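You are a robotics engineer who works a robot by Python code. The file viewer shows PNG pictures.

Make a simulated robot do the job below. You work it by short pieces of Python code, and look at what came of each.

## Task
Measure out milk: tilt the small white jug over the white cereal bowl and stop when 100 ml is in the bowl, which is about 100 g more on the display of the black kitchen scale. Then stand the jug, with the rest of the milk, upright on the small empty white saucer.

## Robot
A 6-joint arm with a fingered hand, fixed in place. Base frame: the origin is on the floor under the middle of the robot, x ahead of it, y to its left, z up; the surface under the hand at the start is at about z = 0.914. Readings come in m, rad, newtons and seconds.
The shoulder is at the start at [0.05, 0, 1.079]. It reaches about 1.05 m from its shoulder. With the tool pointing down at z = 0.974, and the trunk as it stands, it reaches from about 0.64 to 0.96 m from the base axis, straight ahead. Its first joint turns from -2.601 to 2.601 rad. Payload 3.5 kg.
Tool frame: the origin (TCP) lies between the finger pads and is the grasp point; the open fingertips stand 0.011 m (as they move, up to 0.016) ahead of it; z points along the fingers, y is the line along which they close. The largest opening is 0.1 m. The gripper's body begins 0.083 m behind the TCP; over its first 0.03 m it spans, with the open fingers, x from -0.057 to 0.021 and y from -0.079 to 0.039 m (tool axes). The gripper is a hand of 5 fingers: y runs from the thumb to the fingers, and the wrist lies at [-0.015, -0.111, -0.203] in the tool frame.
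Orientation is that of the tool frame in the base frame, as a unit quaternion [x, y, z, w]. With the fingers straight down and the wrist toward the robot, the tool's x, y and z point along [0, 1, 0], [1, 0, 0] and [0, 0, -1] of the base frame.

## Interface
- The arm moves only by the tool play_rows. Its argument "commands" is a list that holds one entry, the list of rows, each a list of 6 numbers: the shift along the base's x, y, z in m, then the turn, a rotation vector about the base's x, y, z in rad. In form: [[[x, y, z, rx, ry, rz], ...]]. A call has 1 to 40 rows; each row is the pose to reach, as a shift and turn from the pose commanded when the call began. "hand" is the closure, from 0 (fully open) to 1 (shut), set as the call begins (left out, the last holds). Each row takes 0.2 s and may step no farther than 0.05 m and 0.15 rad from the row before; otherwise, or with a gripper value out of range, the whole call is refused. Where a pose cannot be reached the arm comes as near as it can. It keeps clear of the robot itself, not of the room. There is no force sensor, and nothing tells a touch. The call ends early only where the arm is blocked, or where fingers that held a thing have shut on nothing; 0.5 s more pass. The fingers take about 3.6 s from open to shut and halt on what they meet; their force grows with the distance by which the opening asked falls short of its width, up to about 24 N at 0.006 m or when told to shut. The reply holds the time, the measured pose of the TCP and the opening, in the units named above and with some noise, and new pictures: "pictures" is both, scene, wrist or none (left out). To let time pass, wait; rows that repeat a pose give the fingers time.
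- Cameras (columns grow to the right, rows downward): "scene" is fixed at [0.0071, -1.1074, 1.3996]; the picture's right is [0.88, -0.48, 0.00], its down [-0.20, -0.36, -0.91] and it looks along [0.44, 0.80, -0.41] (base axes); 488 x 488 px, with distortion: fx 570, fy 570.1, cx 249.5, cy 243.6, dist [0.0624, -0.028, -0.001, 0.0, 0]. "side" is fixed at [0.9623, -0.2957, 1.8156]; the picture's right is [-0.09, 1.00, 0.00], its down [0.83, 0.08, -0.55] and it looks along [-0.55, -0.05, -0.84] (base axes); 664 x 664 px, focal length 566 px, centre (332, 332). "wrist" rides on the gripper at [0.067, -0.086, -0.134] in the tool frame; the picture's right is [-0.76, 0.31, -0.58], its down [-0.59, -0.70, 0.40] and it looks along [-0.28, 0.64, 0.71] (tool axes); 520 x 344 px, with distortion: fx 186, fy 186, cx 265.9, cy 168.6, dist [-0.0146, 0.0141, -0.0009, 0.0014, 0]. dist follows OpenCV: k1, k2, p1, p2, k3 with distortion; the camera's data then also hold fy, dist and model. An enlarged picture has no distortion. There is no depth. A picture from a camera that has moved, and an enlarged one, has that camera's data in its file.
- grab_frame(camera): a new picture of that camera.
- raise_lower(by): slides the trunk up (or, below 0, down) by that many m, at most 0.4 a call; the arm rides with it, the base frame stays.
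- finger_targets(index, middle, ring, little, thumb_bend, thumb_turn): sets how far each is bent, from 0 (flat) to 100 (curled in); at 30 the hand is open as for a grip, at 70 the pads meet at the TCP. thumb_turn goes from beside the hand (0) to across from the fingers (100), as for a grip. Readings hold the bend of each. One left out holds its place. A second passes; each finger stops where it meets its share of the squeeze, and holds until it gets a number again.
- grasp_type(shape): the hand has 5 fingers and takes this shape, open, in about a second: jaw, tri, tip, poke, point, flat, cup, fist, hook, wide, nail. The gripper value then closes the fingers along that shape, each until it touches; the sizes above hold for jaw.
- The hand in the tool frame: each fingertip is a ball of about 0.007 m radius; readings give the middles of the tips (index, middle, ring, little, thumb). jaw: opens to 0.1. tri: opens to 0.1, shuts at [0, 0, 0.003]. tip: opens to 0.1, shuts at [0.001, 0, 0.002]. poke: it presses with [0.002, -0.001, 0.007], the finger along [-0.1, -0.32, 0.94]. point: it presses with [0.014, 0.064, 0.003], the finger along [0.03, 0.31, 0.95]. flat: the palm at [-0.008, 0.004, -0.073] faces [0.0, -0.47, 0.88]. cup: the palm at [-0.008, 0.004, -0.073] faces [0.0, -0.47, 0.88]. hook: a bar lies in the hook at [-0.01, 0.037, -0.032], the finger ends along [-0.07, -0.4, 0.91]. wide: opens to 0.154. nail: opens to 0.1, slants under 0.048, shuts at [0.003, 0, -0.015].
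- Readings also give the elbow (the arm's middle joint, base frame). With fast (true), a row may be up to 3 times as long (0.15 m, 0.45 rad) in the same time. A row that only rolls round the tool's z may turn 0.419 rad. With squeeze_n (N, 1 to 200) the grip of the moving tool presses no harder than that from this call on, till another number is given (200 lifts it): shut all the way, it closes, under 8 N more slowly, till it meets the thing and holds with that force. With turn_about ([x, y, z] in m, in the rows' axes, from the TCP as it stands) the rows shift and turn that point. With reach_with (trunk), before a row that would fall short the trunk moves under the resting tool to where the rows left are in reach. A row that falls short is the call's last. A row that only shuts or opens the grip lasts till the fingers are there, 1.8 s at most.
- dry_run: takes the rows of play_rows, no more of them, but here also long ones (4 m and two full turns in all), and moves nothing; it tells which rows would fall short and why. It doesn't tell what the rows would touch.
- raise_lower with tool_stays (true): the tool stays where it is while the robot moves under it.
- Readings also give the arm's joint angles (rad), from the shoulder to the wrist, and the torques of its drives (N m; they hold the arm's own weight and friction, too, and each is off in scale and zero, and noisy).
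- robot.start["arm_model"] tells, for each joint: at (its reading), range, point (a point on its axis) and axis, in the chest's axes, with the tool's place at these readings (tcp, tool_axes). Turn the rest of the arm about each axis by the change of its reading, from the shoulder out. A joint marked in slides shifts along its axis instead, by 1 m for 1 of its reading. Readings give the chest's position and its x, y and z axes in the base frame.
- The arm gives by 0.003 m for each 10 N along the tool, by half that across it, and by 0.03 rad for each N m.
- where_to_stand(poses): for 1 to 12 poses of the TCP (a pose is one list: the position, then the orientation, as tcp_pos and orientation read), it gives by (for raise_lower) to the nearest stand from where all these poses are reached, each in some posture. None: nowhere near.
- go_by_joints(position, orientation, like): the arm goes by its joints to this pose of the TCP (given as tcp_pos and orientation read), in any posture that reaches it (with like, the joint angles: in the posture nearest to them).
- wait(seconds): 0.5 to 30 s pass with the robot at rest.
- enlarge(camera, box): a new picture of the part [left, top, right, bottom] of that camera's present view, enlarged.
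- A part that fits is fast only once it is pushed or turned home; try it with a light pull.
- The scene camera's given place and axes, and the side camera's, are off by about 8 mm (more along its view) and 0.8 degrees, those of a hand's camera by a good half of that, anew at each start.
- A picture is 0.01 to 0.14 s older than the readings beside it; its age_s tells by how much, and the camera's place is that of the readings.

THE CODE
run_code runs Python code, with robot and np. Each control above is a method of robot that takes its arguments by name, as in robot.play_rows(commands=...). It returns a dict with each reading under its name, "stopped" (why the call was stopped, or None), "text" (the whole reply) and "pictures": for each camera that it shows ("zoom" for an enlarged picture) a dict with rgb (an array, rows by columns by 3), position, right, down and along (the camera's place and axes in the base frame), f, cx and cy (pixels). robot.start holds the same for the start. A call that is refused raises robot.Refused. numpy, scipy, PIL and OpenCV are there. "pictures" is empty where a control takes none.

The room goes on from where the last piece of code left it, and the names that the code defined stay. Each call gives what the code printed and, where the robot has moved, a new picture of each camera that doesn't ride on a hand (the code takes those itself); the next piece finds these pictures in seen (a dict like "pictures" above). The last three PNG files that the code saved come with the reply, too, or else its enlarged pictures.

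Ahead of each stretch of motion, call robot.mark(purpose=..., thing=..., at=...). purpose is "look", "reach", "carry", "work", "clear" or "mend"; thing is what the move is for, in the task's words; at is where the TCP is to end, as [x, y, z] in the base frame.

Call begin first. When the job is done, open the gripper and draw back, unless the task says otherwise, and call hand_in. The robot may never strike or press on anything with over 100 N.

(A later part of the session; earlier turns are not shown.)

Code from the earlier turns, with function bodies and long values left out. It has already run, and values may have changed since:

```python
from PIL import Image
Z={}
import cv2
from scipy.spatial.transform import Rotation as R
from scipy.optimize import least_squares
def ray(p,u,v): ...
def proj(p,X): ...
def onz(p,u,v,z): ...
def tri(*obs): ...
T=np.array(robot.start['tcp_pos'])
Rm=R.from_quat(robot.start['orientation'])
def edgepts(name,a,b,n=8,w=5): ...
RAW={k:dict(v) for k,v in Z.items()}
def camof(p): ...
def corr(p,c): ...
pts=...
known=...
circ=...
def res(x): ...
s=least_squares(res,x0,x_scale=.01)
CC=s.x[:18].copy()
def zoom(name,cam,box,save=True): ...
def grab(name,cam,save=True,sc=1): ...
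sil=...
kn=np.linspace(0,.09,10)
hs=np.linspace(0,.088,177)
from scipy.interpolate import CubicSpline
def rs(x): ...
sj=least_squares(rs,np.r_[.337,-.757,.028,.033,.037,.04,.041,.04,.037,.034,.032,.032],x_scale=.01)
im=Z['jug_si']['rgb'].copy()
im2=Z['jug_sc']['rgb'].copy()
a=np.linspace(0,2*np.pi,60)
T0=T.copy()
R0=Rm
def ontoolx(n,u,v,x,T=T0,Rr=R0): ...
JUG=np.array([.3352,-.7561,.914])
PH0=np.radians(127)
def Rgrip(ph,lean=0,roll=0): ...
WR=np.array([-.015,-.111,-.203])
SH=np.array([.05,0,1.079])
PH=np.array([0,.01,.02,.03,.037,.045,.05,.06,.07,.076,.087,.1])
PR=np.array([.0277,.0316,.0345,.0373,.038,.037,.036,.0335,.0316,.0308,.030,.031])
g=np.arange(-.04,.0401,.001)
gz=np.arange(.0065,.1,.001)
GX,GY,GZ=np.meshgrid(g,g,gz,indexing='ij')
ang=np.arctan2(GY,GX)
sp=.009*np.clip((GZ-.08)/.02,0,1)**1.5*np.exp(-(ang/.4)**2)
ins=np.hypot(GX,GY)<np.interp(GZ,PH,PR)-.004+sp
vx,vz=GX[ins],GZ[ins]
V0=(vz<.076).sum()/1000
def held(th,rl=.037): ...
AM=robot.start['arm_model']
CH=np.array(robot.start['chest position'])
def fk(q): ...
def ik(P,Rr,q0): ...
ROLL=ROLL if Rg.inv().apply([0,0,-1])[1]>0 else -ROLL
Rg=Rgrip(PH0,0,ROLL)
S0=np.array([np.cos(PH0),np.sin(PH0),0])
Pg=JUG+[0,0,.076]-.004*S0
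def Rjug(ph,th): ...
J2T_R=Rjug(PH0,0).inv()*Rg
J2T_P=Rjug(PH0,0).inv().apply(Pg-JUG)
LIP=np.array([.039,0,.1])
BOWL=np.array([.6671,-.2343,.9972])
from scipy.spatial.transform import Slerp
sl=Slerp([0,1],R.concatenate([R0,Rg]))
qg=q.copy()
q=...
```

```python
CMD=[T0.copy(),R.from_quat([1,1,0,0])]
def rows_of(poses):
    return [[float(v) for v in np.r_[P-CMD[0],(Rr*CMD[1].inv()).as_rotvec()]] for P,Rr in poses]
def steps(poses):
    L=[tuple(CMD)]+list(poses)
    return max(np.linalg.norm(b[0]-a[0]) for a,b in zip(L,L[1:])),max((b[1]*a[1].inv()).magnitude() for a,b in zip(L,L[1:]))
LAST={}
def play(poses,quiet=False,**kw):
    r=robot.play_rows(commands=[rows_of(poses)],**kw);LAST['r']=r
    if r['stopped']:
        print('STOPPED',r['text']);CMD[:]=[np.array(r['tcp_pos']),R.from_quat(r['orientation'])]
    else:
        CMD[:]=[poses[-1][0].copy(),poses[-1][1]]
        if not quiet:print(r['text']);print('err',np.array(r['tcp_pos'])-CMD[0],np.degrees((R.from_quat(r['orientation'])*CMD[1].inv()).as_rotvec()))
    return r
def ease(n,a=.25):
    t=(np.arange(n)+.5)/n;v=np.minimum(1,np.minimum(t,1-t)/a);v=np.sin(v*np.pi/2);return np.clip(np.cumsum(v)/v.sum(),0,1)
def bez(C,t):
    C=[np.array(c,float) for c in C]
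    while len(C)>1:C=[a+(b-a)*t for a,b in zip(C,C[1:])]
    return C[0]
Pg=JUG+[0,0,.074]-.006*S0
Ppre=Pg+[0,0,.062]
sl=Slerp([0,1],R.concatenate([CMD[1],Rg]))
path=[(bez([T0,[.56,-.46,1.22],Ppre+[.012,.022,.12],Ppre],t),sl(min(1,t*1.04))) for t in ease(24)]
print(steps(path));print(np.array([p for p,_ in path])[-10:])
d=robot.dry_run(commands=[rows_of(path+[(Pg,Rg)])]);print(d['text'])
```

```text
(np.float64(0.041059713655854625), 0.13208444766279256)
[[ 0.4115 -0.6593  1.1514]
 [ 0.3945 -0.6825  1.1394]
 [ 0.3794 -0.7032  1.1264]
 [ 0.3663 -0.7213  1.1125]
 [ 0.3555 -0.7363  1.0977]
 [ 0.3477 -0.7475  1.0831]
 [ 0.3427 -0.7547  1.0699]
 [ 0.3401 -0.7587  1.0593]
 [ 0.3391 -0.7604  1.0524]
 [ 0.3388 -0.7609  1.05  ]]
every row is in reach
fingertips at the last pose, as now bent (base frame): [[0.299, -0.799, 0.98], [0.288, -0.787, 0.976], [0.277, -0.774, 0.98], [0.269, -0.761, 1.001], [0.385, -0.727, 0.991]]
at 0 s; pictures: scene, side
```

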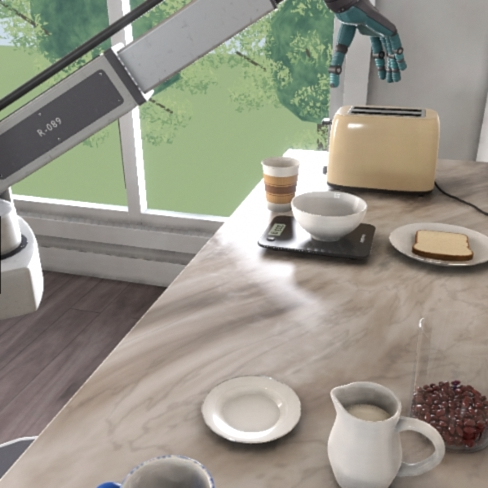

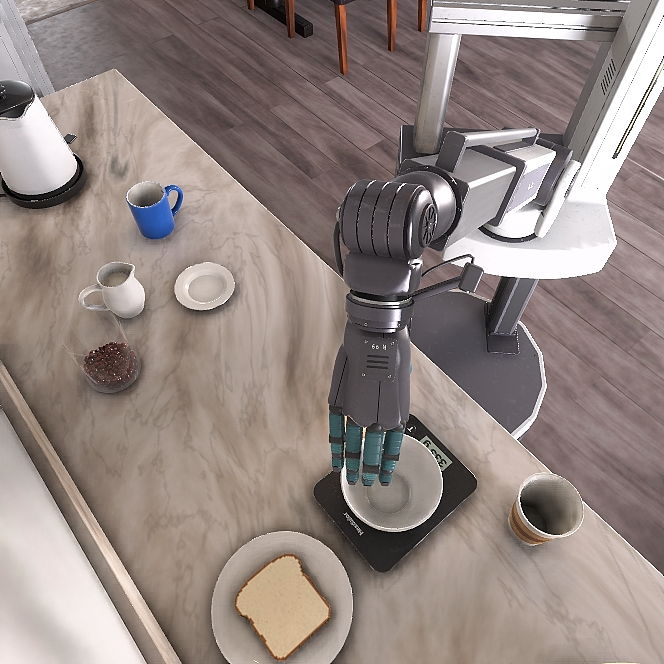

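```python
robot.mark(purpose='reach',thing='small white jug',at=[float(v) for v in Pg])
r=play(path,hand=0)
zoom('pre_sc','scene',[290,290,480,480]);zoom('pre_si','side',[40,180,190,330]);grab('pre_w','wrist',sc=2)
Tm=np.array(r['tcp_pos']);Rm=R.from_quat(r['orientation']);tips1=Tm+Rm.apply(r['fingertips'])
print(proj('pre_sc',tips1),proj('pre_si',tips1))
```

```text
t: 6.0
tcp_pos: [0.3391, -0.7623, 1.0486]
orientation: [0.894, -0.445, 0.028, -0.054]
opening: 0.1
shape: jaw
bend: [30.0, 30.0, 30.0, 30.0, 30.0, 98.0]
fingertips: [[0.0065, 0.0546, -0.0001], [-0.0109, 0.0575, 0.004], [-0.0276, 0.0572, 0.0001], [-0.0432, 0.0529, -0.021], [0.0002, -0.058, 0.0032]]
joint angles: [1.107, 1.805, 0.0, 0.321, -0.518, -1.682, 1.297]
joint torques: [0.35, 20.04, -0.52, 7.34, -0.7, 0.22, -0.05]
elbow: [0.3559, -0.6101, 1.2407]
joints allow a turn about the tool's z of: [0.0, -2.269]
trunk travel left (down, up): [-0.574, 0.136]
chest position: [-0.0013, -0.0007, 1.079]
chest axes: [[1.0, 0.0, 0.0011], [0.0, 1.0, 0.0009], [-0.0011, -0.0009, 1.0]]
err [ 0.0003 -0.0014 -0.0014] [-0.1094 -0.0454  0.0682]
[[213.2016 332.9813]
 [161.6726 333.1904]
 [116.4238 311.7208]
 [ 78.8892 248.9136]
 [262.8724 135.938 ]] [[225.6837 302.3689]
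 [268.1545 289.4785]
 [303.5668 267.1667]
 [324.5062 219.1931]
 [326.0766 461.5088]]
at 6 s; pictures: scene, side, pre_sc.png, pre_si.png, pre_w.png
```

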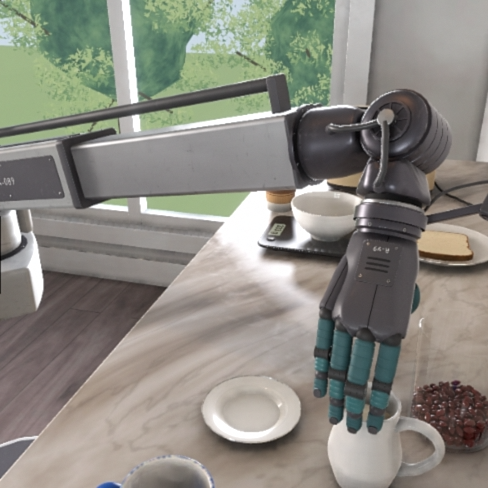

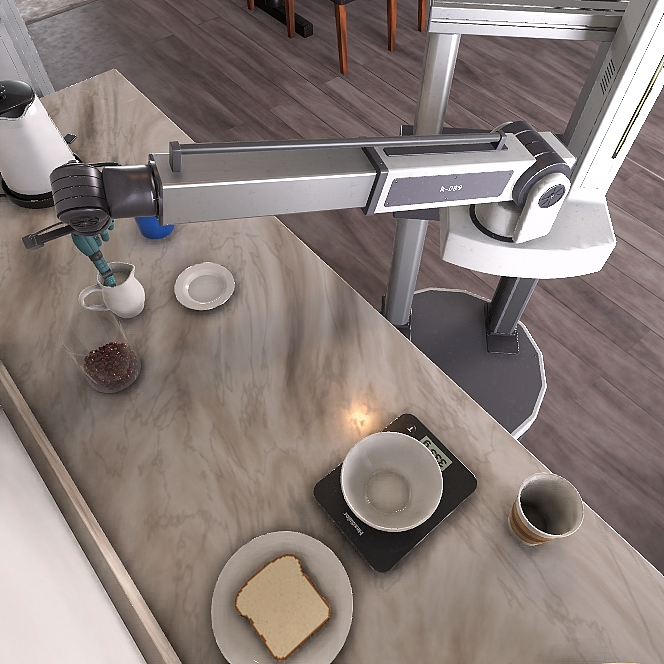

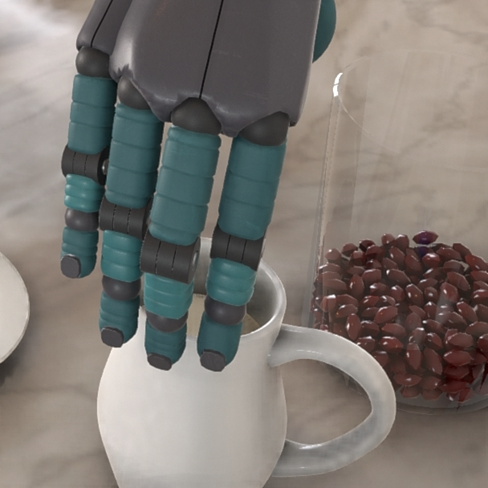

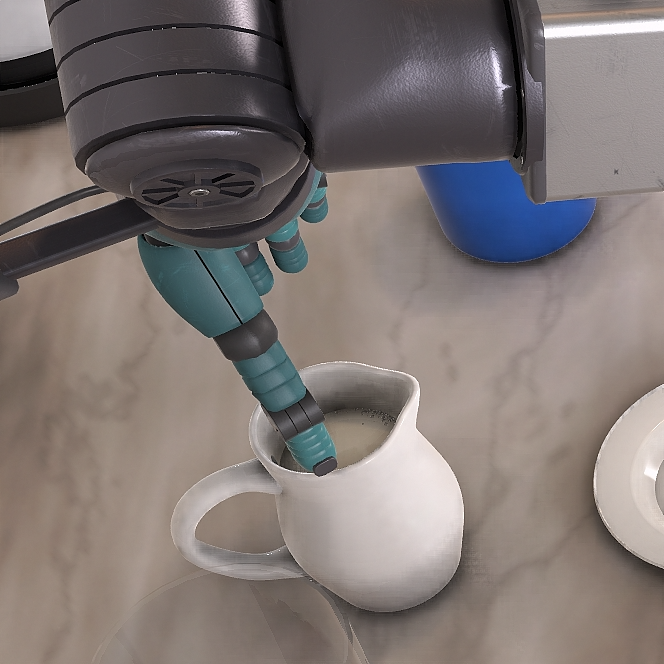

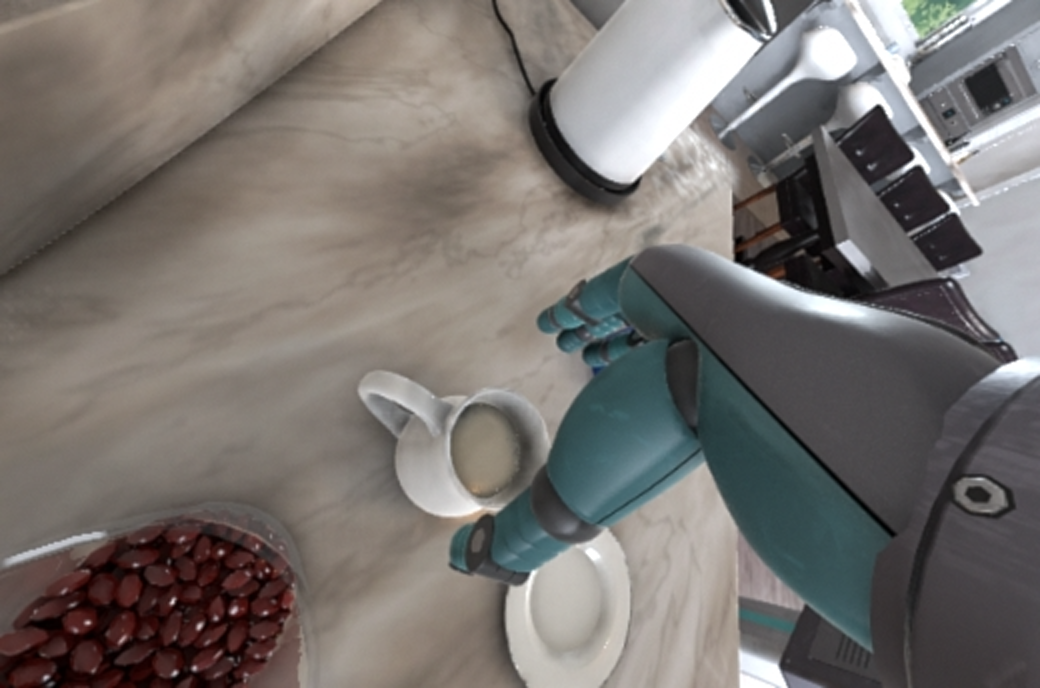

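```python
known+=[(tips1[0],'pre_sc',217,344),(tips1[1],'pre_sc',165,346),(tips1[2],'pre_sc',119,322),(tips1[3],'pre_sc',80,259),
(tips1[1],'pre_si',258,279),(tips1[2],'pre_si',292,257),(tips1[3],'pre_si',313,209),(tips1[4],'pre_si',319,453)]
circ['sau'][1].append(('pre_w',[(505/2,608/2),(631/2,597/2),(607/2,530/2),(530/2,674/2)]))
circ['jrim']=([.335,-.756,1.013,.031],[('jug_sc',[(260,120),(318,190),(290,235),(220,251),(160,238)]),('jug_si',[(219,225),(260,158),(340,130),(300,291)]),('pre_w',[(442/2,445/2),(495/2,388/2),(549/2,440/2),(480/2,506/2)])])
x0=np.concatenate([CC]+[tri(*o)[0] for o in pts]+[v[0] for v in circ.values()]+[[-.78,.4,.914]])
s=least_squares(res,x0,x_scale=.01)
print(s.cost,len(s.fun));print(s.x[:18].reshape(3,6));print(s.x[18:36].reshape(-1,3));print(s.x[36:52].reshape(-1,4),s.x[52:]);print(np.round(s.fun,1))
CC=s.x[:18].copy()
for k in RAW: Z[k]=corr(RAW[k],CC)
sj=least_squares(rs,sj.x,x_scale=.01);print(sj.x)
```

```text
23.594984058190736 159
[[-0.0021 -0.0033  0.0136  0.0015 -0.0005  0.0003]
 [-0.0031 -0.0052  0.0027  0.0052  0.0041 -0.0032]
 [ 0.0008 -0.0015 -0.0018  0.0036  0.0028 -0.0018]]
[[ 0.3141 -0.7198  1.0142]
 [ 0.5539 -0.1989  0.9332]
 [ 0.6062 -0.1297  0.9305]
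 [ 0.5633 -0.1727  0.9305]
 [ 0.6233 -0.147   0.9306]
 [ 0.5796 -0.1908  0.9315]]
[[ 0.2814 -0.6107  0.9275  0.06  ]
 [ 0.282  -0.6108  0.9183  0.0345]
 [ 0.6677 -0.2335  0.9987  0.0757]
 [ 0.3385 -0.75    1.0134  0.0316]] [-0.7815  0.3989  0.9138]
[-0.4 -0.7  1.5  0.2 -0.1  0.  -0.6 -1.   0.3  0.6  0.5 -0.4  0.3 -0.6 -0.4  0.7  0.6 -0.4 -0.4 -0.1 -0.4  0.3 -0.6 -0.1 -0.   0.2  0.3  0.   0.2
 -0.1  0.3  0.3 -0.   0.5 -0.2  0.  -0.1 -0.1  0.1 -0.2  0.2  0.  -0.1  0.1 -0.5 -0.   0.3 -0.1  0.5 -0.3  0.6 -0.1  0.6 -0.   0.4 -0.1 -0.  -0.1
  0.4 -0.8  0.2 -0.2  0.  -0.2  0.3 -0.1  0.7  0.1 -0.4  0.4 -0.5 -0.3 -0.3  0.1 -0.2 -0.1 -0.3 -0.6 -0.3 -0.1 -0.1 -0.2 -0.2  0.4  0.3  0.3  0.4
  0.2 -0.9  0.1  0.6  0.3  0.5  0.6  0.   0.5  0.5  0.2  0.  -0.1  0.8  0.5  0.1  0.9  0.7 -2.5 -3.4  0.2 -0.1 -0.2 -0.3  0.3  0.1 -0.1  0.  -0.8
 -0.5  0.9  1.  -0.8  0.1  0.1  0.3 -0.3 -0.2  0.6 -0.5  0.2  0.4 -0.  -0.1  0.2  0.3 -0.2  0.  -0.1 -0.6  0.9 -0.6  0.2 -0.5 -0.6 -0.7 -0.5 -0.3
 -0.2 -0.3  0.   0.2  0.3  0.5  0.3  0.3  0.7 -1.2  0.7  0.7  0.4  0.2]
[ 0.3382 -0.7509  0.0277  0.0316  0.0345  0.0372  0.0375  0.0356  0.0329  0.032   0.031   0.03  ]
at 6 s; pictures: none, as the robot has not moved
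```

```python
def circle(c,r,Rr=None,h=0):
    a=np.linspace(0,2*np.pi,72);P=np.c_[r*np.cos(a),r*np.sin(a),h+0*a]
    return (Rr.apply(P) if Rr is not None else P)+c
def overlay(n,curves,sc=1,out='ov.png',crop=None):
    im=cv2.resize(Z[n]['rgb'],None,fx=sc,fy=sc,interpolation=cv2.INTER_CUBIC)
    for P in curves:cv2.polylines(im,[np.round(proj(n,P)*sc*16).astype(np.int32)],False,(255,0,0),1,cv2.LINE_AA,4)
    if crop:im=im[crop[1]*sc:crop[3]*sc,crop[0]*sc:crop[2]*sc]
    Image.fromarray(im).save(out)
JUG=np.array([.3383,-.7505,.914]);SAU=np.array([.2817,-.6108,.918])
overlay('pre_w',[circle(JUG,.0312,h=.0995),circle(JUG,.038,h=.037),circle(SAU,.06,h=.0095),circle(SAU,.0345)],sc=5,crop=[160,170,340,344])
```

```text
at 6 s; pictures: ov.png
```

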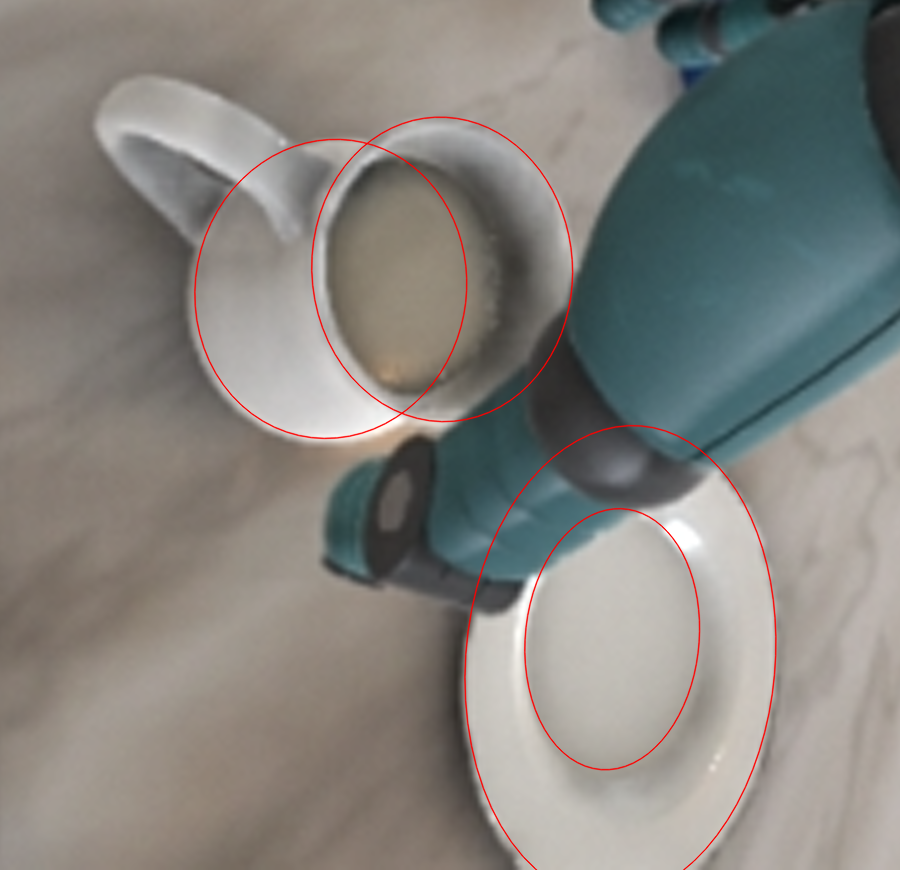

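```python
Pg=JUG+[0,0,.074]-.006*S0+np.array([-.0002,.001,.001])
robot.mark(purpose='reach',thing='small white jug',at=[float(v) for v in Pg])
P0=CMD[0].copy()
r=play([(bez([P0,Pg+[0,0,.04],Pg],t),Rg) for t in ease(6,.4)],quiet=True)
zoom('g0_sc','scene',[310,348,450,488],False);zoom('g0_si','side',[60,230,170,340],False)
print(r['tcp_pos'],r['joint torques'])
if not r['stopped']:
    r=play([(Pg,Rg)],hand=.6)
zoom('g1_sc','scene',[310,348,450,488]);zoom('g1_si','side',[60,230,170,340]);zoom('g1_w','wrist',[160,130,400,290]);
```

```text
[0.3427, -0.7558, 0.9889] [-0.12, 19.56, -0.47, 5.62, -0.75, 0.27, -0.01]
t: 9.6
tcp_pos: [0.3414, -0.7555, 0.9898]
orientation: [0.894, -0.444, 0.028, -0.053]
opening: 0.0513
shape: jaw
bend: [50.0, 48.0, 53.0, 54.0, 50.0, 100.0]
fingertips: [[0.0063, 0.0322, 0.004], [-0.0106, 0.0349, 0.004], [-0.0274, 0.0293, 0.0015], [-0.0429, 0.029, -0.0121], [0.0011, -0.0347, 0.0037]]
joint angles: [1.1, 1.731, 0.0, 0.305, -0.518, -1.623, 1.339]
joint torques: [0.6, 18.31, -0.21, 4.23, -0.55, -0.23, -0.05]
elbow: [0.3581, -0.6048, 1.1881]
joints allow a turn about the tool's z of: [0.175, -2.269]
trunk travel left (down, up): [-0.574, 0.136]
chest position: [-0.0013, -0.0007, 1.079]
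chest axes: [[1.0, 0.0001, 0.0012], [-0.0001, 1.0, 0.0009], [-0.0012, -0.0009, 1.0]]
err [-0.0003 -0.0012  0.0008] [-0.215  -0.0007  0.1674]
at 10 s; pictures: scene, side, g1_sc.png, g1_si.png, g1_w.png
```

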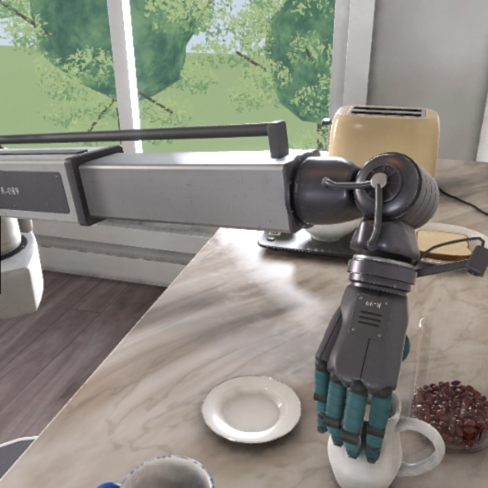

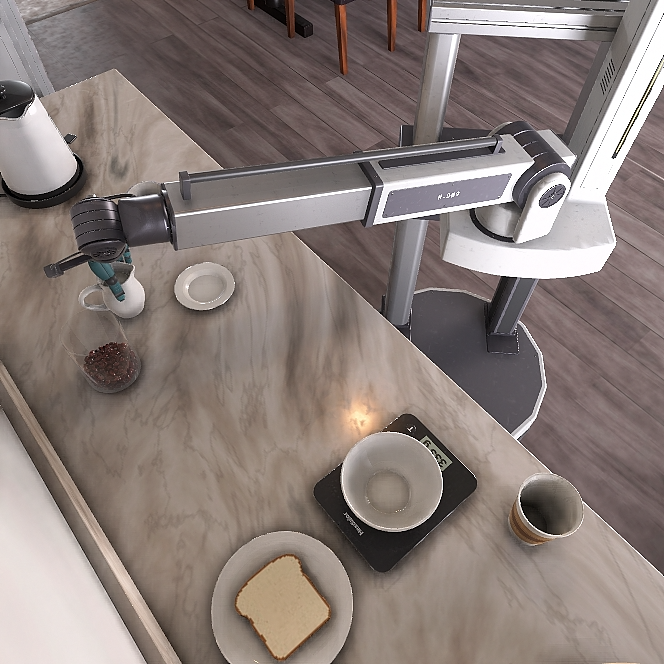

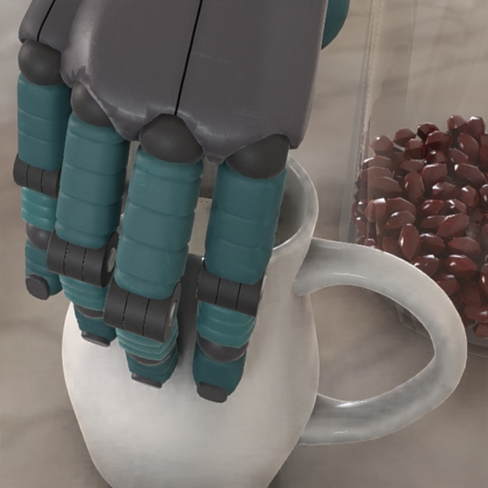

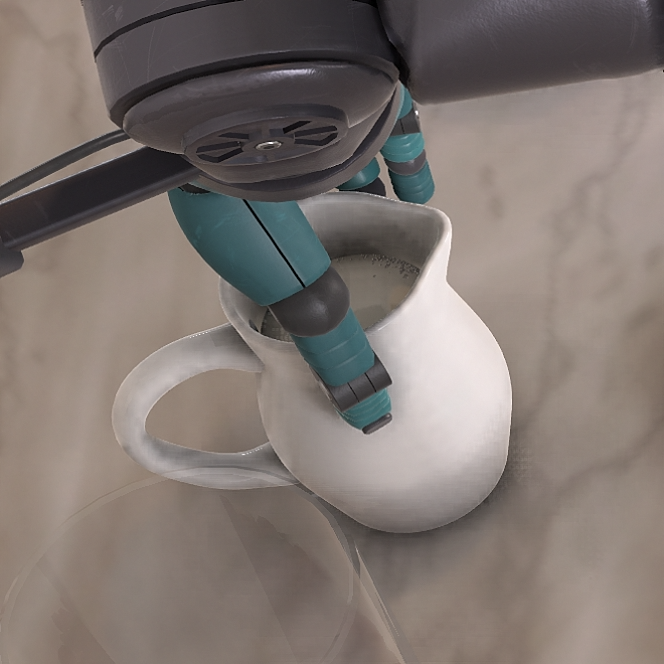

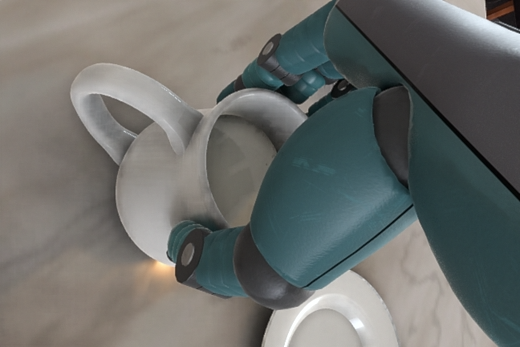

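```python
Tg=np.array(r['tcp_pos']);Rgm=R.from_quat(r['orientation'])
J2T_R=Rjug(PH0,0).inv()*Rg;J2T_P=Rjug(PH0,0).inv().apply(Tg-JUG);print(J2T_P)
BOWL=np.array([.6677,-.2335,.9987])
robot.mark(purpose='carry',thing='small white jug',at=[float(v) for v in Pg+[0,.004,.03]])
r=play([(Pg+np.array([0,.004*t*t,.03*t]),Rg) for t in ease(5,.45)])
zoom('l_sc','scene',[310,348,450,488]);zoom('l_w','wrist',[160,130,400,290],False)
def cmp(a,b):
    A=Z[a]['rgb'];B=Z[b]['rgb'];g=lambda x:cv2.cvtColor(x,cv2.COLOR_RGB2GRAY)
    Image.fromarray(np.hstack([B,np.dstack([g(A),g(B),g(B)])])).save('cmp.png')
cmp('g1_w','l_w')
```

```text
[-0.0059  0.0005  0.0758]
t: 10.9
tcp_pos: [0.342, -0.7532, 1.0175]
orientation: [0.894, -0.445, 0.028, -0.054]
opening: 0.0472
shape: jaw
bend: [50.0, 48.0, 54.0, 55.0, 52.0, 100.0]
fingertips: [[0.0069, 0.0323, 0.0042], [-0.0125, 0.0352, 0.0034], [-0.0287, 0.0276, 0.0001], [-0.0428, 0.028, -0.0118], [0.0017, -0.0341, 0.003]]
joint angles: [1.098, 1.768, 0.0, 0.309, -0.518, -1.655, 1.323]
joint torques: [-0.09, 22.94, -0.36, 7.52, -1.05, 0.31, -0.03]
elbow: [0.3572, -0.6017, 1.2139]
joints allow a turn about the tool's z of: [0.175, -2.269]
trunk travel left (down, up): [-0.574, 0.136]
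chest position: [-0.0012, -0.001, 1.0789]
chest axes: [[1.0, 0.0, 0.001], [0.0, 1.0, 0.0012], [-0.001, -0.0012, 1.0]]
err [ 0.0003 -0.0029 -0.0015] [-0.1094 -0.0454  0.0682]
at 11 s; pictures: scene, side, l_sc.png, cmp.png
```

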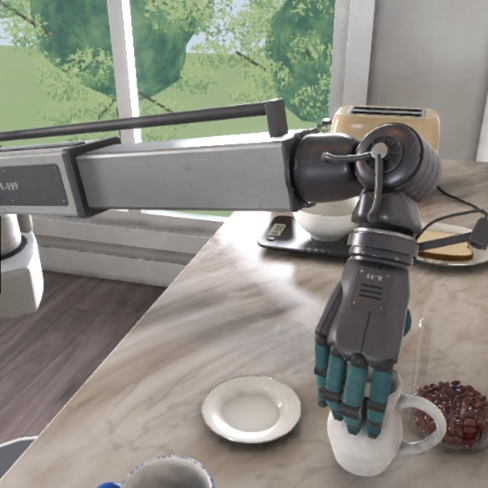

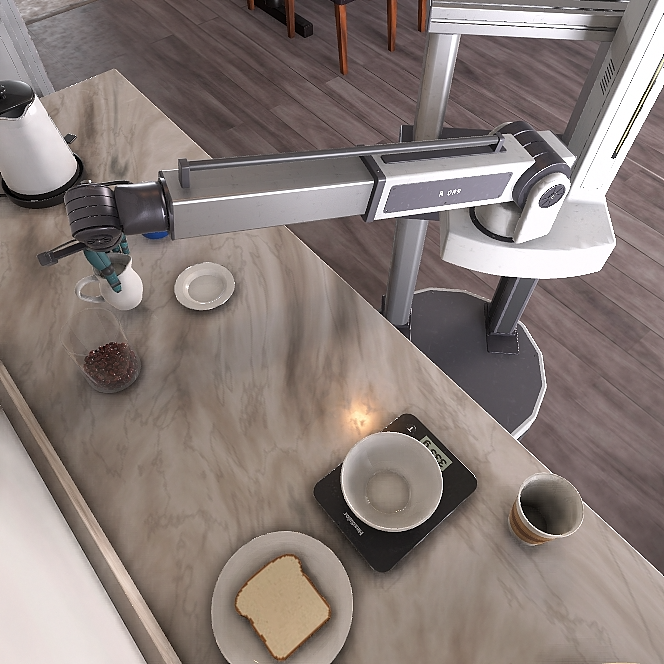

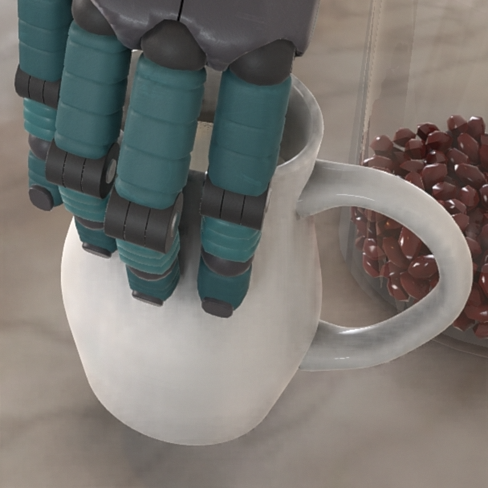

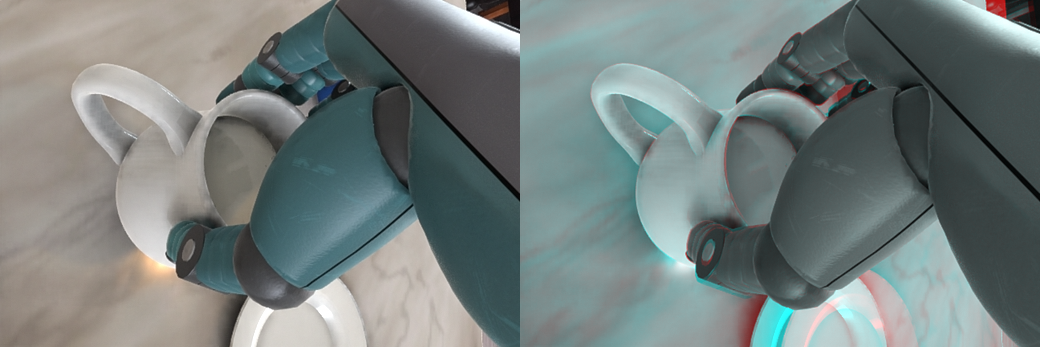

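```python
PHP=np.radians(155);SP=np.array([np.cos(PHP),np.sin(PHP),0])
J2T_P=np.array([-.006,0,.0762])
body=np.vstack([circle(np.zeros(3),np.interp(h,PH,PR),h=h) for h in np.linspace(0,.1,41)]+[np.array([[.03+.01*t,0,.085+.015*t] for t in np.linspace(0,1,5)])]+[np.array([[-.035-.045*np.sin(a),0,.058+.032*np.cos(a)] for a in np.linspace(0,np.pi,20)])])
ft=J2T_P+J2T_R.apply(r['fingertips']);print(ft)
rim=circle(BOWL,.0757)
from scipy.spatial.distance import cdist
def clear(th,lip):
    Rj=Rjug(PHP,np.radians(th));Pj=lip-Rj.apply(LIP)
    B=Pj+Rj.apply(body);F=Pj+Rj.apply(ft)
    f=lambda X:np.hypot(np.linalg.norm(X[:,:2]-BOWL[:2],axis=1)-.074,X[:,2]-BOWL[2]+.002).min()-.002
    return min(f(B),f(F)-.008),B[:,2].min()-BOWL[2]
from scipy.interpolate import PchipInterpolator as PI
TH=[0,15,30,40,50,60,70,85]
fz=PI(TH,[.122,.108,.084,.068,.054,.042,.032,.024]);fs=PI(TH,[-.030,-.018,-.008,-.007,-.007,-.007,-.007,-.007])
def lipat(th):return BOWL+SP*fs(th)+[0,0,fz(th)]
SAG=np.array([0,0,.0015])
def pour(th):
    Rj=Rjug(PHP,np.radians(th));Pj=lipat(th)-Rj.apply(LIP);return Pj+Rj.apply(J2T_P)+SAG,Rj*J2T_R
q=np.array(r['joint angles'])
for th in range(0,81,5):
    q=ik(*pour(th),q);print(th,np.array(clear(th,lipat(th))),pour(th)[0],q)
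P0=CMD[0].copy();P1,R1=pour(0)
sl=Slerp([0,1],R.concatenate([Rg,R1]))
carry=[(bez([P0,P0+[-.01,.07,.09],[.46,-.50,1.11],P1],t),sl(t)) for t in ease(28,.35)]
print(steps(carry))
JAR=np.array([.490,-.730])
for P,Rr in carry[:14]:
    Rj=Rr*J2T_R.inv();B=P+Rj.apply(body-J2T_P);print(P,round(np.linalg.norm(B[:,:2]-JAR,axis=1).min()-.047,3))
print(robot.dry_run(commands=[rows_of(carry+[pour(t) for t in range(8,80,8)])])['text'])
```

```text
[[-0.0129  0.0315  0.0681]
 [ 0.0065  0.0345  0.0685]
 [ 0.0227  0.0274  0.0727]
 [ 0.0368  0.0292  0.0845]
 [-0.0077 -0.0342  0.0774]]
0 [0.022 0.022] [ 0.7357 -0.2652  1.0984] [ 0.2524  1.881  -0.      0.2884 -0.5525 -1.9293  1.5693]
5 [0.0216 0.0197] [ 0.7336 -0.2642  1.0988] [ 0.247   1.8871  0.      0.2682 -0.5554 -1.8616  1.6136]
10 [0.0201 0.0171] [ 0.7313 -0.2632  1.0982] [ 0.2413  1.8902 -0.      0.2474 -0.5616 -1.7917  1.659 ]
15 [0.0178 0.0143] [ 0.729  -0.2621  1.0969] [ 0.2354  1.8902 -0.      0.2261 -0.5711 -1.7197  1.7059]
20 [0.0143 0.0108] [ 0.7261 -0.2607  1.0942] [ 0.229   1.8862 -0.      0.2038 -0.5844 -1.645   1.7555]
25 [0.0098 0.0066] [ 0.723  -0.2593  1.0901] [ 0.2224  1.8776 -0.      0.1812 -0.6019 -1.5675  1.8087]
30 [0.005 0.003] [ 0.7211 -0.2584  1.0861] [ 0.2161  1.8653  0.      0.1602 -0.6242 -1.488   1.8652]
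35 [0.0004 0.0004] [ 0.7201 -0.2579  1.0824] [ 0.2102  1.8497 -0.      0.1408 -0.6518 -1.4072  1.9258]
40 [ 0.0015 -0.0013] [ 0.7192 -0.2575  1.0789] [ 0.2044  1.831  -0.      0.1224 -0.6859 -1.326   1.9918]
45 [ 0.0027 -0.002 ] [ 0.7181 -0.257   1.0759] [ 0.1987  1.8096 -0.      0.105  -0.7273 -1.2455  2.0641]
50 [ 0.0042 -0.0016] [ 0.7168 -0.2564  1.0734] [ 0.1931  1.7854 -0.      0.0887 -0.7775 -1.1664  2.1444]
55 [ 0.0056 -0.0004] [ 0.7151 -0.2556  1.0712] [ 0.1877  1.7583 -0.      0.0735 -0.8381 -1.09    2.2345]
60 [0.0068 0.0018] [ 0.7131 -0.2547  1.0693] [ 0.1825  1.7285 -0.      0.0597 -0.9108 -1.0177  2.3364]
65 [0.0079 0.0045] [ 0.7108 -0.2536  1.0674] [ 0.1777  1.6957 -0.      0.0474 -0.9977 -0.9511  2.4524]
70 [0.0096 0.0082] [ 0.7083 -0.2524  1.0663] [ 0.1733  1.6614 -0.      0.0369 -1.0993 -0.8936  2.5827]
75 [0.0122 0.0122] [ 0.7054 -0.2511  1.0661] [ 0.1695  1.6264  0.      0.0284 -1.2152 -0.8476  2.7266]
80 [0.0155 0.0154] [ 0.7024 -0.2497  1.0662] [ 0.1662  1.5902  0.      0.0218 -1.3444 -0.8153  2.8835]
(np.float64(0.040931615810335165), 0.023391943364442513)
[ 0.3416 -0.7495  1.02  ] 0.068
[ 0.3414 -0.747   1.0231] 0.068
[ 0.3412 -0.7428  1.0278] 0.068
[ 0.3414 -0.7367  1.0341] 0.067
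[ 0.3424 -0.7285  1.0414] 0.067
[ 0.3447 -0.7181  1.0493] 0.06
[ 0.3486 -0.7055  1.0574] 0.05
[ 0.3544 -0.6908  1.0653] 0.04
[ 0.3623 -0.674   1.0726] 0.029
[ 0.3722 -0.6556  1.0791] 0.022
[ 0.3841 -0.6359  1.0848] 0.021
[ 0.398  -0.615   1.0896] 0.028
[ 0.4138 -0.5929  1.0936] 0.045
[ 0.4316 -0.5695  1.0968] 0.067
every row is in reach
fingertips at the last pose, as now bent (base frame): [[0.703, -0.285, 1.07], [0.697, -0.286, 1.051], [0.691, -0.275, 1.038], [0.676, -0.27, 1.027], [0.721, -0.222, 1.067]]
at 11 s; pictures: scene, side
```

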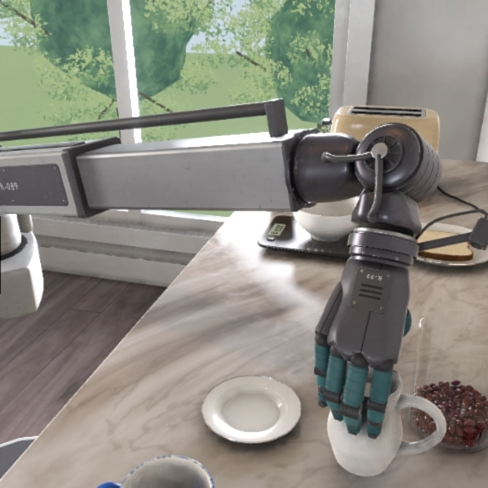

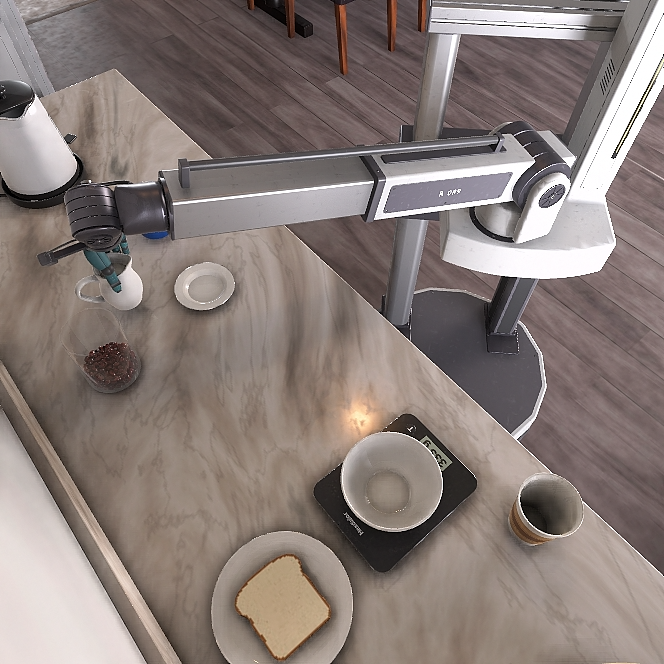

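```python
fz=PI(TH,[.124,.113,.094,.081,.066,.052,.040,.028])
print([round(clear(th,lipat(th))[0],3) for th in range(0,81,5)])
P1,R1=pour(0)
carry=[(bez([P0,P0+[-.012,.07,.09],[.41,-.48,1.115],P1],t),sl(t)) for t in ease(29,.35)]
print(steps(carry),min(np.linalg.norm((P+(Rr*J2T_R.inv()).apply(body-J2T_P))[:,:2]-JAR,axis=1).min()-.047 for P,Rr in carry))
robot.mark(purpose='carry',thing='small white jug',at=[float(v) for v in pour(24)[0]])
r=play(carry+[pour(24*t) for t in ease(9,.4)],hand=.66);TILT=24
zoom('p_sc','scene',[250,100,420,270]);zoom('p_si','side',[310,400,490,600]);zoom('p_w','wrist',[160,130,400,290],False);cmp('l_w','p_w')
```

```text
[np.float64(0.024), np.float64(0.024), np.float64(0.024), np.float64(0.023), np.float64(0.021), np.float64(0.018), np.float64(0.014), np.float64(0.012), np.float64(0.013), np.float64(0.014), np.float64(0.015), np.float64(0.016), np.float64(0.016), np.float64(0.017), np.float64(0.018), np.float64(0.019), np.float64(0.021)]
(np.float64(0.04047219875169059), 0.02258697853472139) 0.033096305352557004
t: 19.6
tcp_pos: [0.7234, -0.2596, 1.0981]
orientation: [0.957, -0.198, 0.213, -0.013]
opening: 0.0475
shape: jaw
bend: [50.0, 47.0, 54.0, 55.0, 53.0, 100.0]
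fingertips: [[0.0058, 0.0319, 0.0046], [-0.0107, 0.0348, 0.0037], [-0.0289, 0.0282, -0.0003], [-0.0428, 0.028, -0.0118], [0.0005, -0.0342, 0.0033]]
joint angles: [0.223, 1.892, 0.0, 0.188, -0.6, -1.595, 1.789]
joint torques: [0.33, 18.8, -0.68, 11.43, -1.14, 0.88, 0.06]
elbow: [0.5752, -0.1184, 1.2592]
joints allow a turn about the tool's z of: [0.873, -4.014]
trunk travel left (down, up): [-0.574, 0.136]
chest position: [0.0005, 0.0004, 1.0787]
chest axes: [[1.0, 0.0, 0.0002], [0.0, 1.0, -0.0001], [-0.0002, 0.0001, 1.0]]
err [-0.0001 -0.0001 -0.0008] [-0.0087  0.3108  0.12  ]
at 20 s; pictures: scene, side, p_sc.png, p_si.png, cmp.png
```

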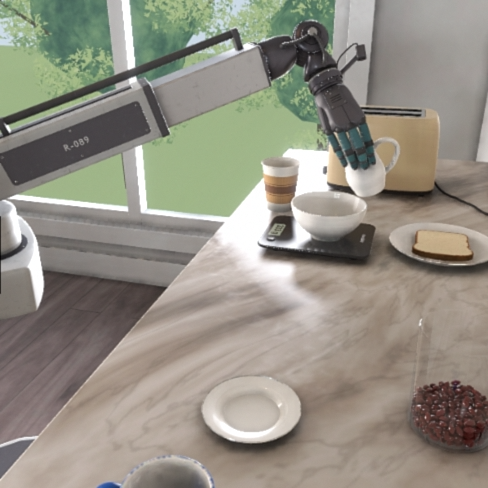

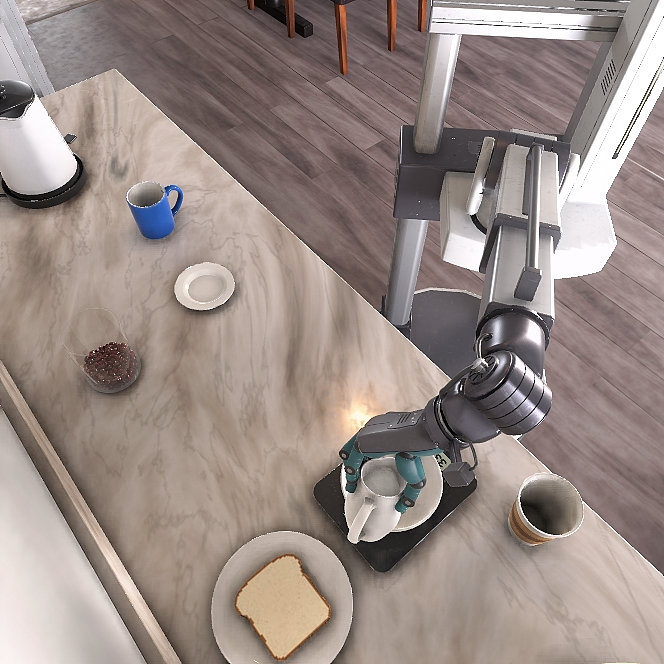

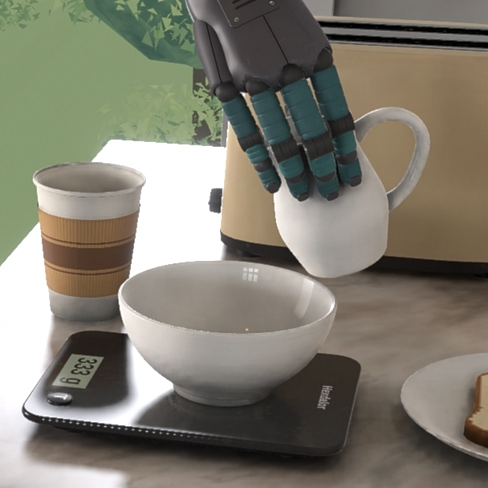

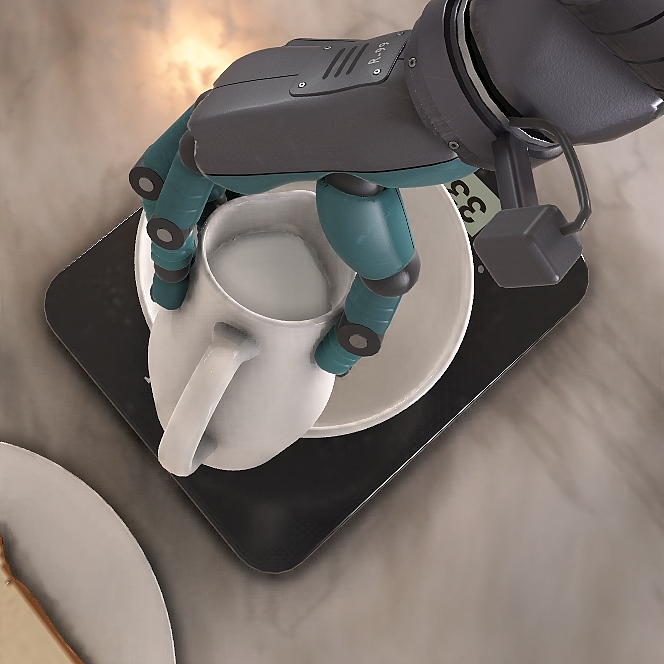

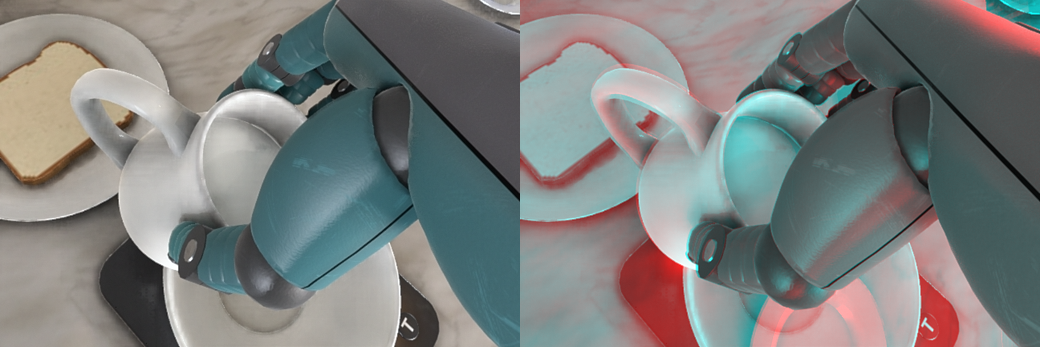

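```python
def jugcurves(r):
    Tm=np.array(r['tcp_pos']);Rm=R.from_quat(r['orientation']);Rj=Rm*J2T_R.inv();Pj=Tm-Rj.apply(J2T_P)
    lip=Pj+Rj.apply(LIP)
    return [circle(Pj,.0312,Rj,.0995),circle(Pj,.038,Rj,.037),circle(Pj,.0277,Rj,0),Pj+Rj.apply(body[-20:]),rim,np.array([lip,[lip[0],lip[1],.94]])]
overlay('p_si',jugcurves(r),out='o1.png');overlay('p_sc',jugcurves(r),sc=2,out='o2.png');overlay('p_w',jugcurves(r),sc=2,out='o3.png')
```

```text
at 20 s; pictures: o1.png, o2.png, o3.png
```

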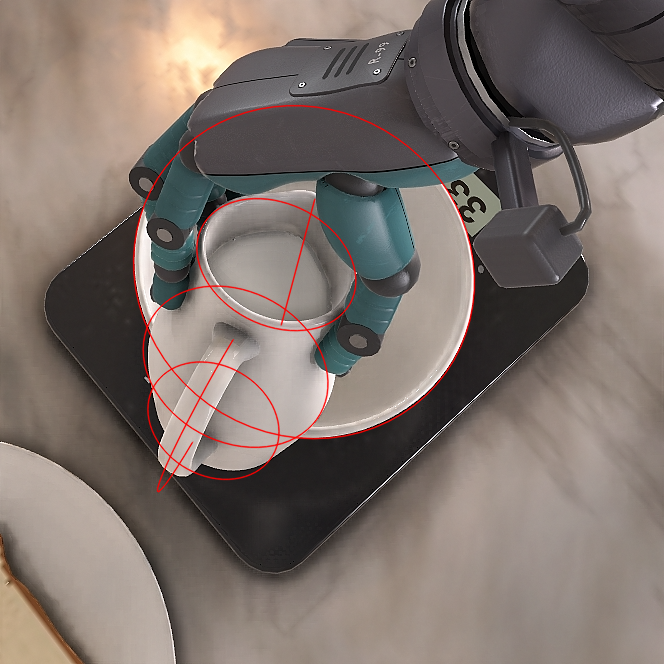

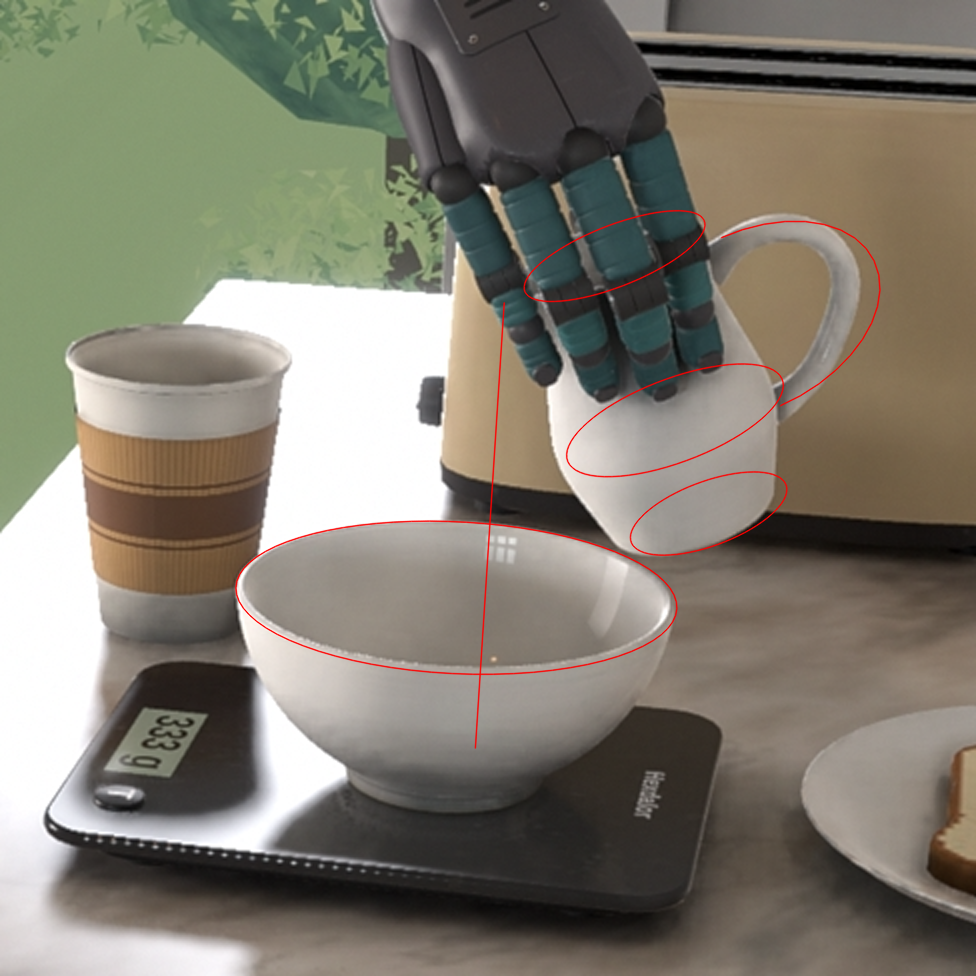

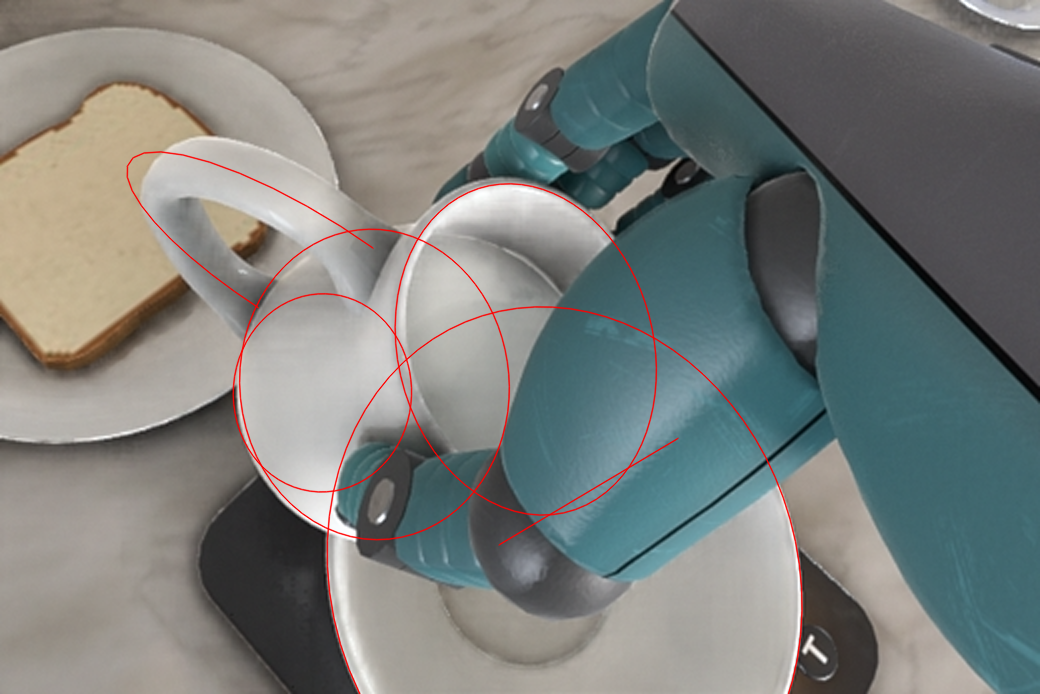

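```python
import time
Hd=cv2.getPerspectiveTransform(np.float32([[301,143],[238,248],[126,237],[193,132]]),np.float32([[10,10],[230,10],[230,100],[10,100]]))
def disp():
    rr=robot.enlarge(camera='scene',box=[255,210,305,260]);im=cv2.warpPerspective(rr['pictures']['zoom']['rgb'],Hd,(240,130),flags=cv2.INTER_CUBIC)
    cv2.putText(im,str(rr.get('t')),(10,124),0,.6,(255,255,0),1);return im
def watch(n=4,dt=.5):
    L=[]
    for i in range(n):
        if i:time.sleep(dt)
        L.append(disp())
    return L
def report(L,tag):
    Image.fromarray(np.hstack(L)).save('disp.png')
    zoom(tag+'_sc','scene',[260,120,400,260],False);zoom(tag+'_si','side',[310,400,490,580],False)
    Image.fromarray(np.hstack([cv2.resize(Z[tag+'_sc']['rgb'],(664,664),interpolation=cv2.INTER_CUBIC),Z[tag+'_si']['rgb']])).save('views.png')
    zoom(tag+'_w','wrist',[160,130,400,290],False);cmp('l_w',tag+'_w')
def tilt(to,n,a=.3):
    global TILT
    rr=play([pour(TILT+(to-TILT)*t) for t in ease(n,a)],quiet=True);TILT=to
    print(rr['t'],rr['opening'],rr['bend'],rr['fingertips']);return rr
robot.mark(purpose='work',thing='pour milk from the small white jug into the white cereal bowl',at=[float(v) for v in pour(46)[0]])
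r=tilt(46,16)
report(watch(4),'a')
```

```text
23.5 0.0473 [50.0, 47.0, 54.0, 55.0, 53.0, 100.0] [[0.0058, 0.0319, 0.0046], [-0.0107, 0.0348, 0.0037], [-0.0289, 0.0282, -0.0003], [-0.0428, 0.028, -0.0118], [0.0005, -0.0342, 0.0033]]
at 27 s; pictures: scene, side, disp.png, views.png, cmp.png
```

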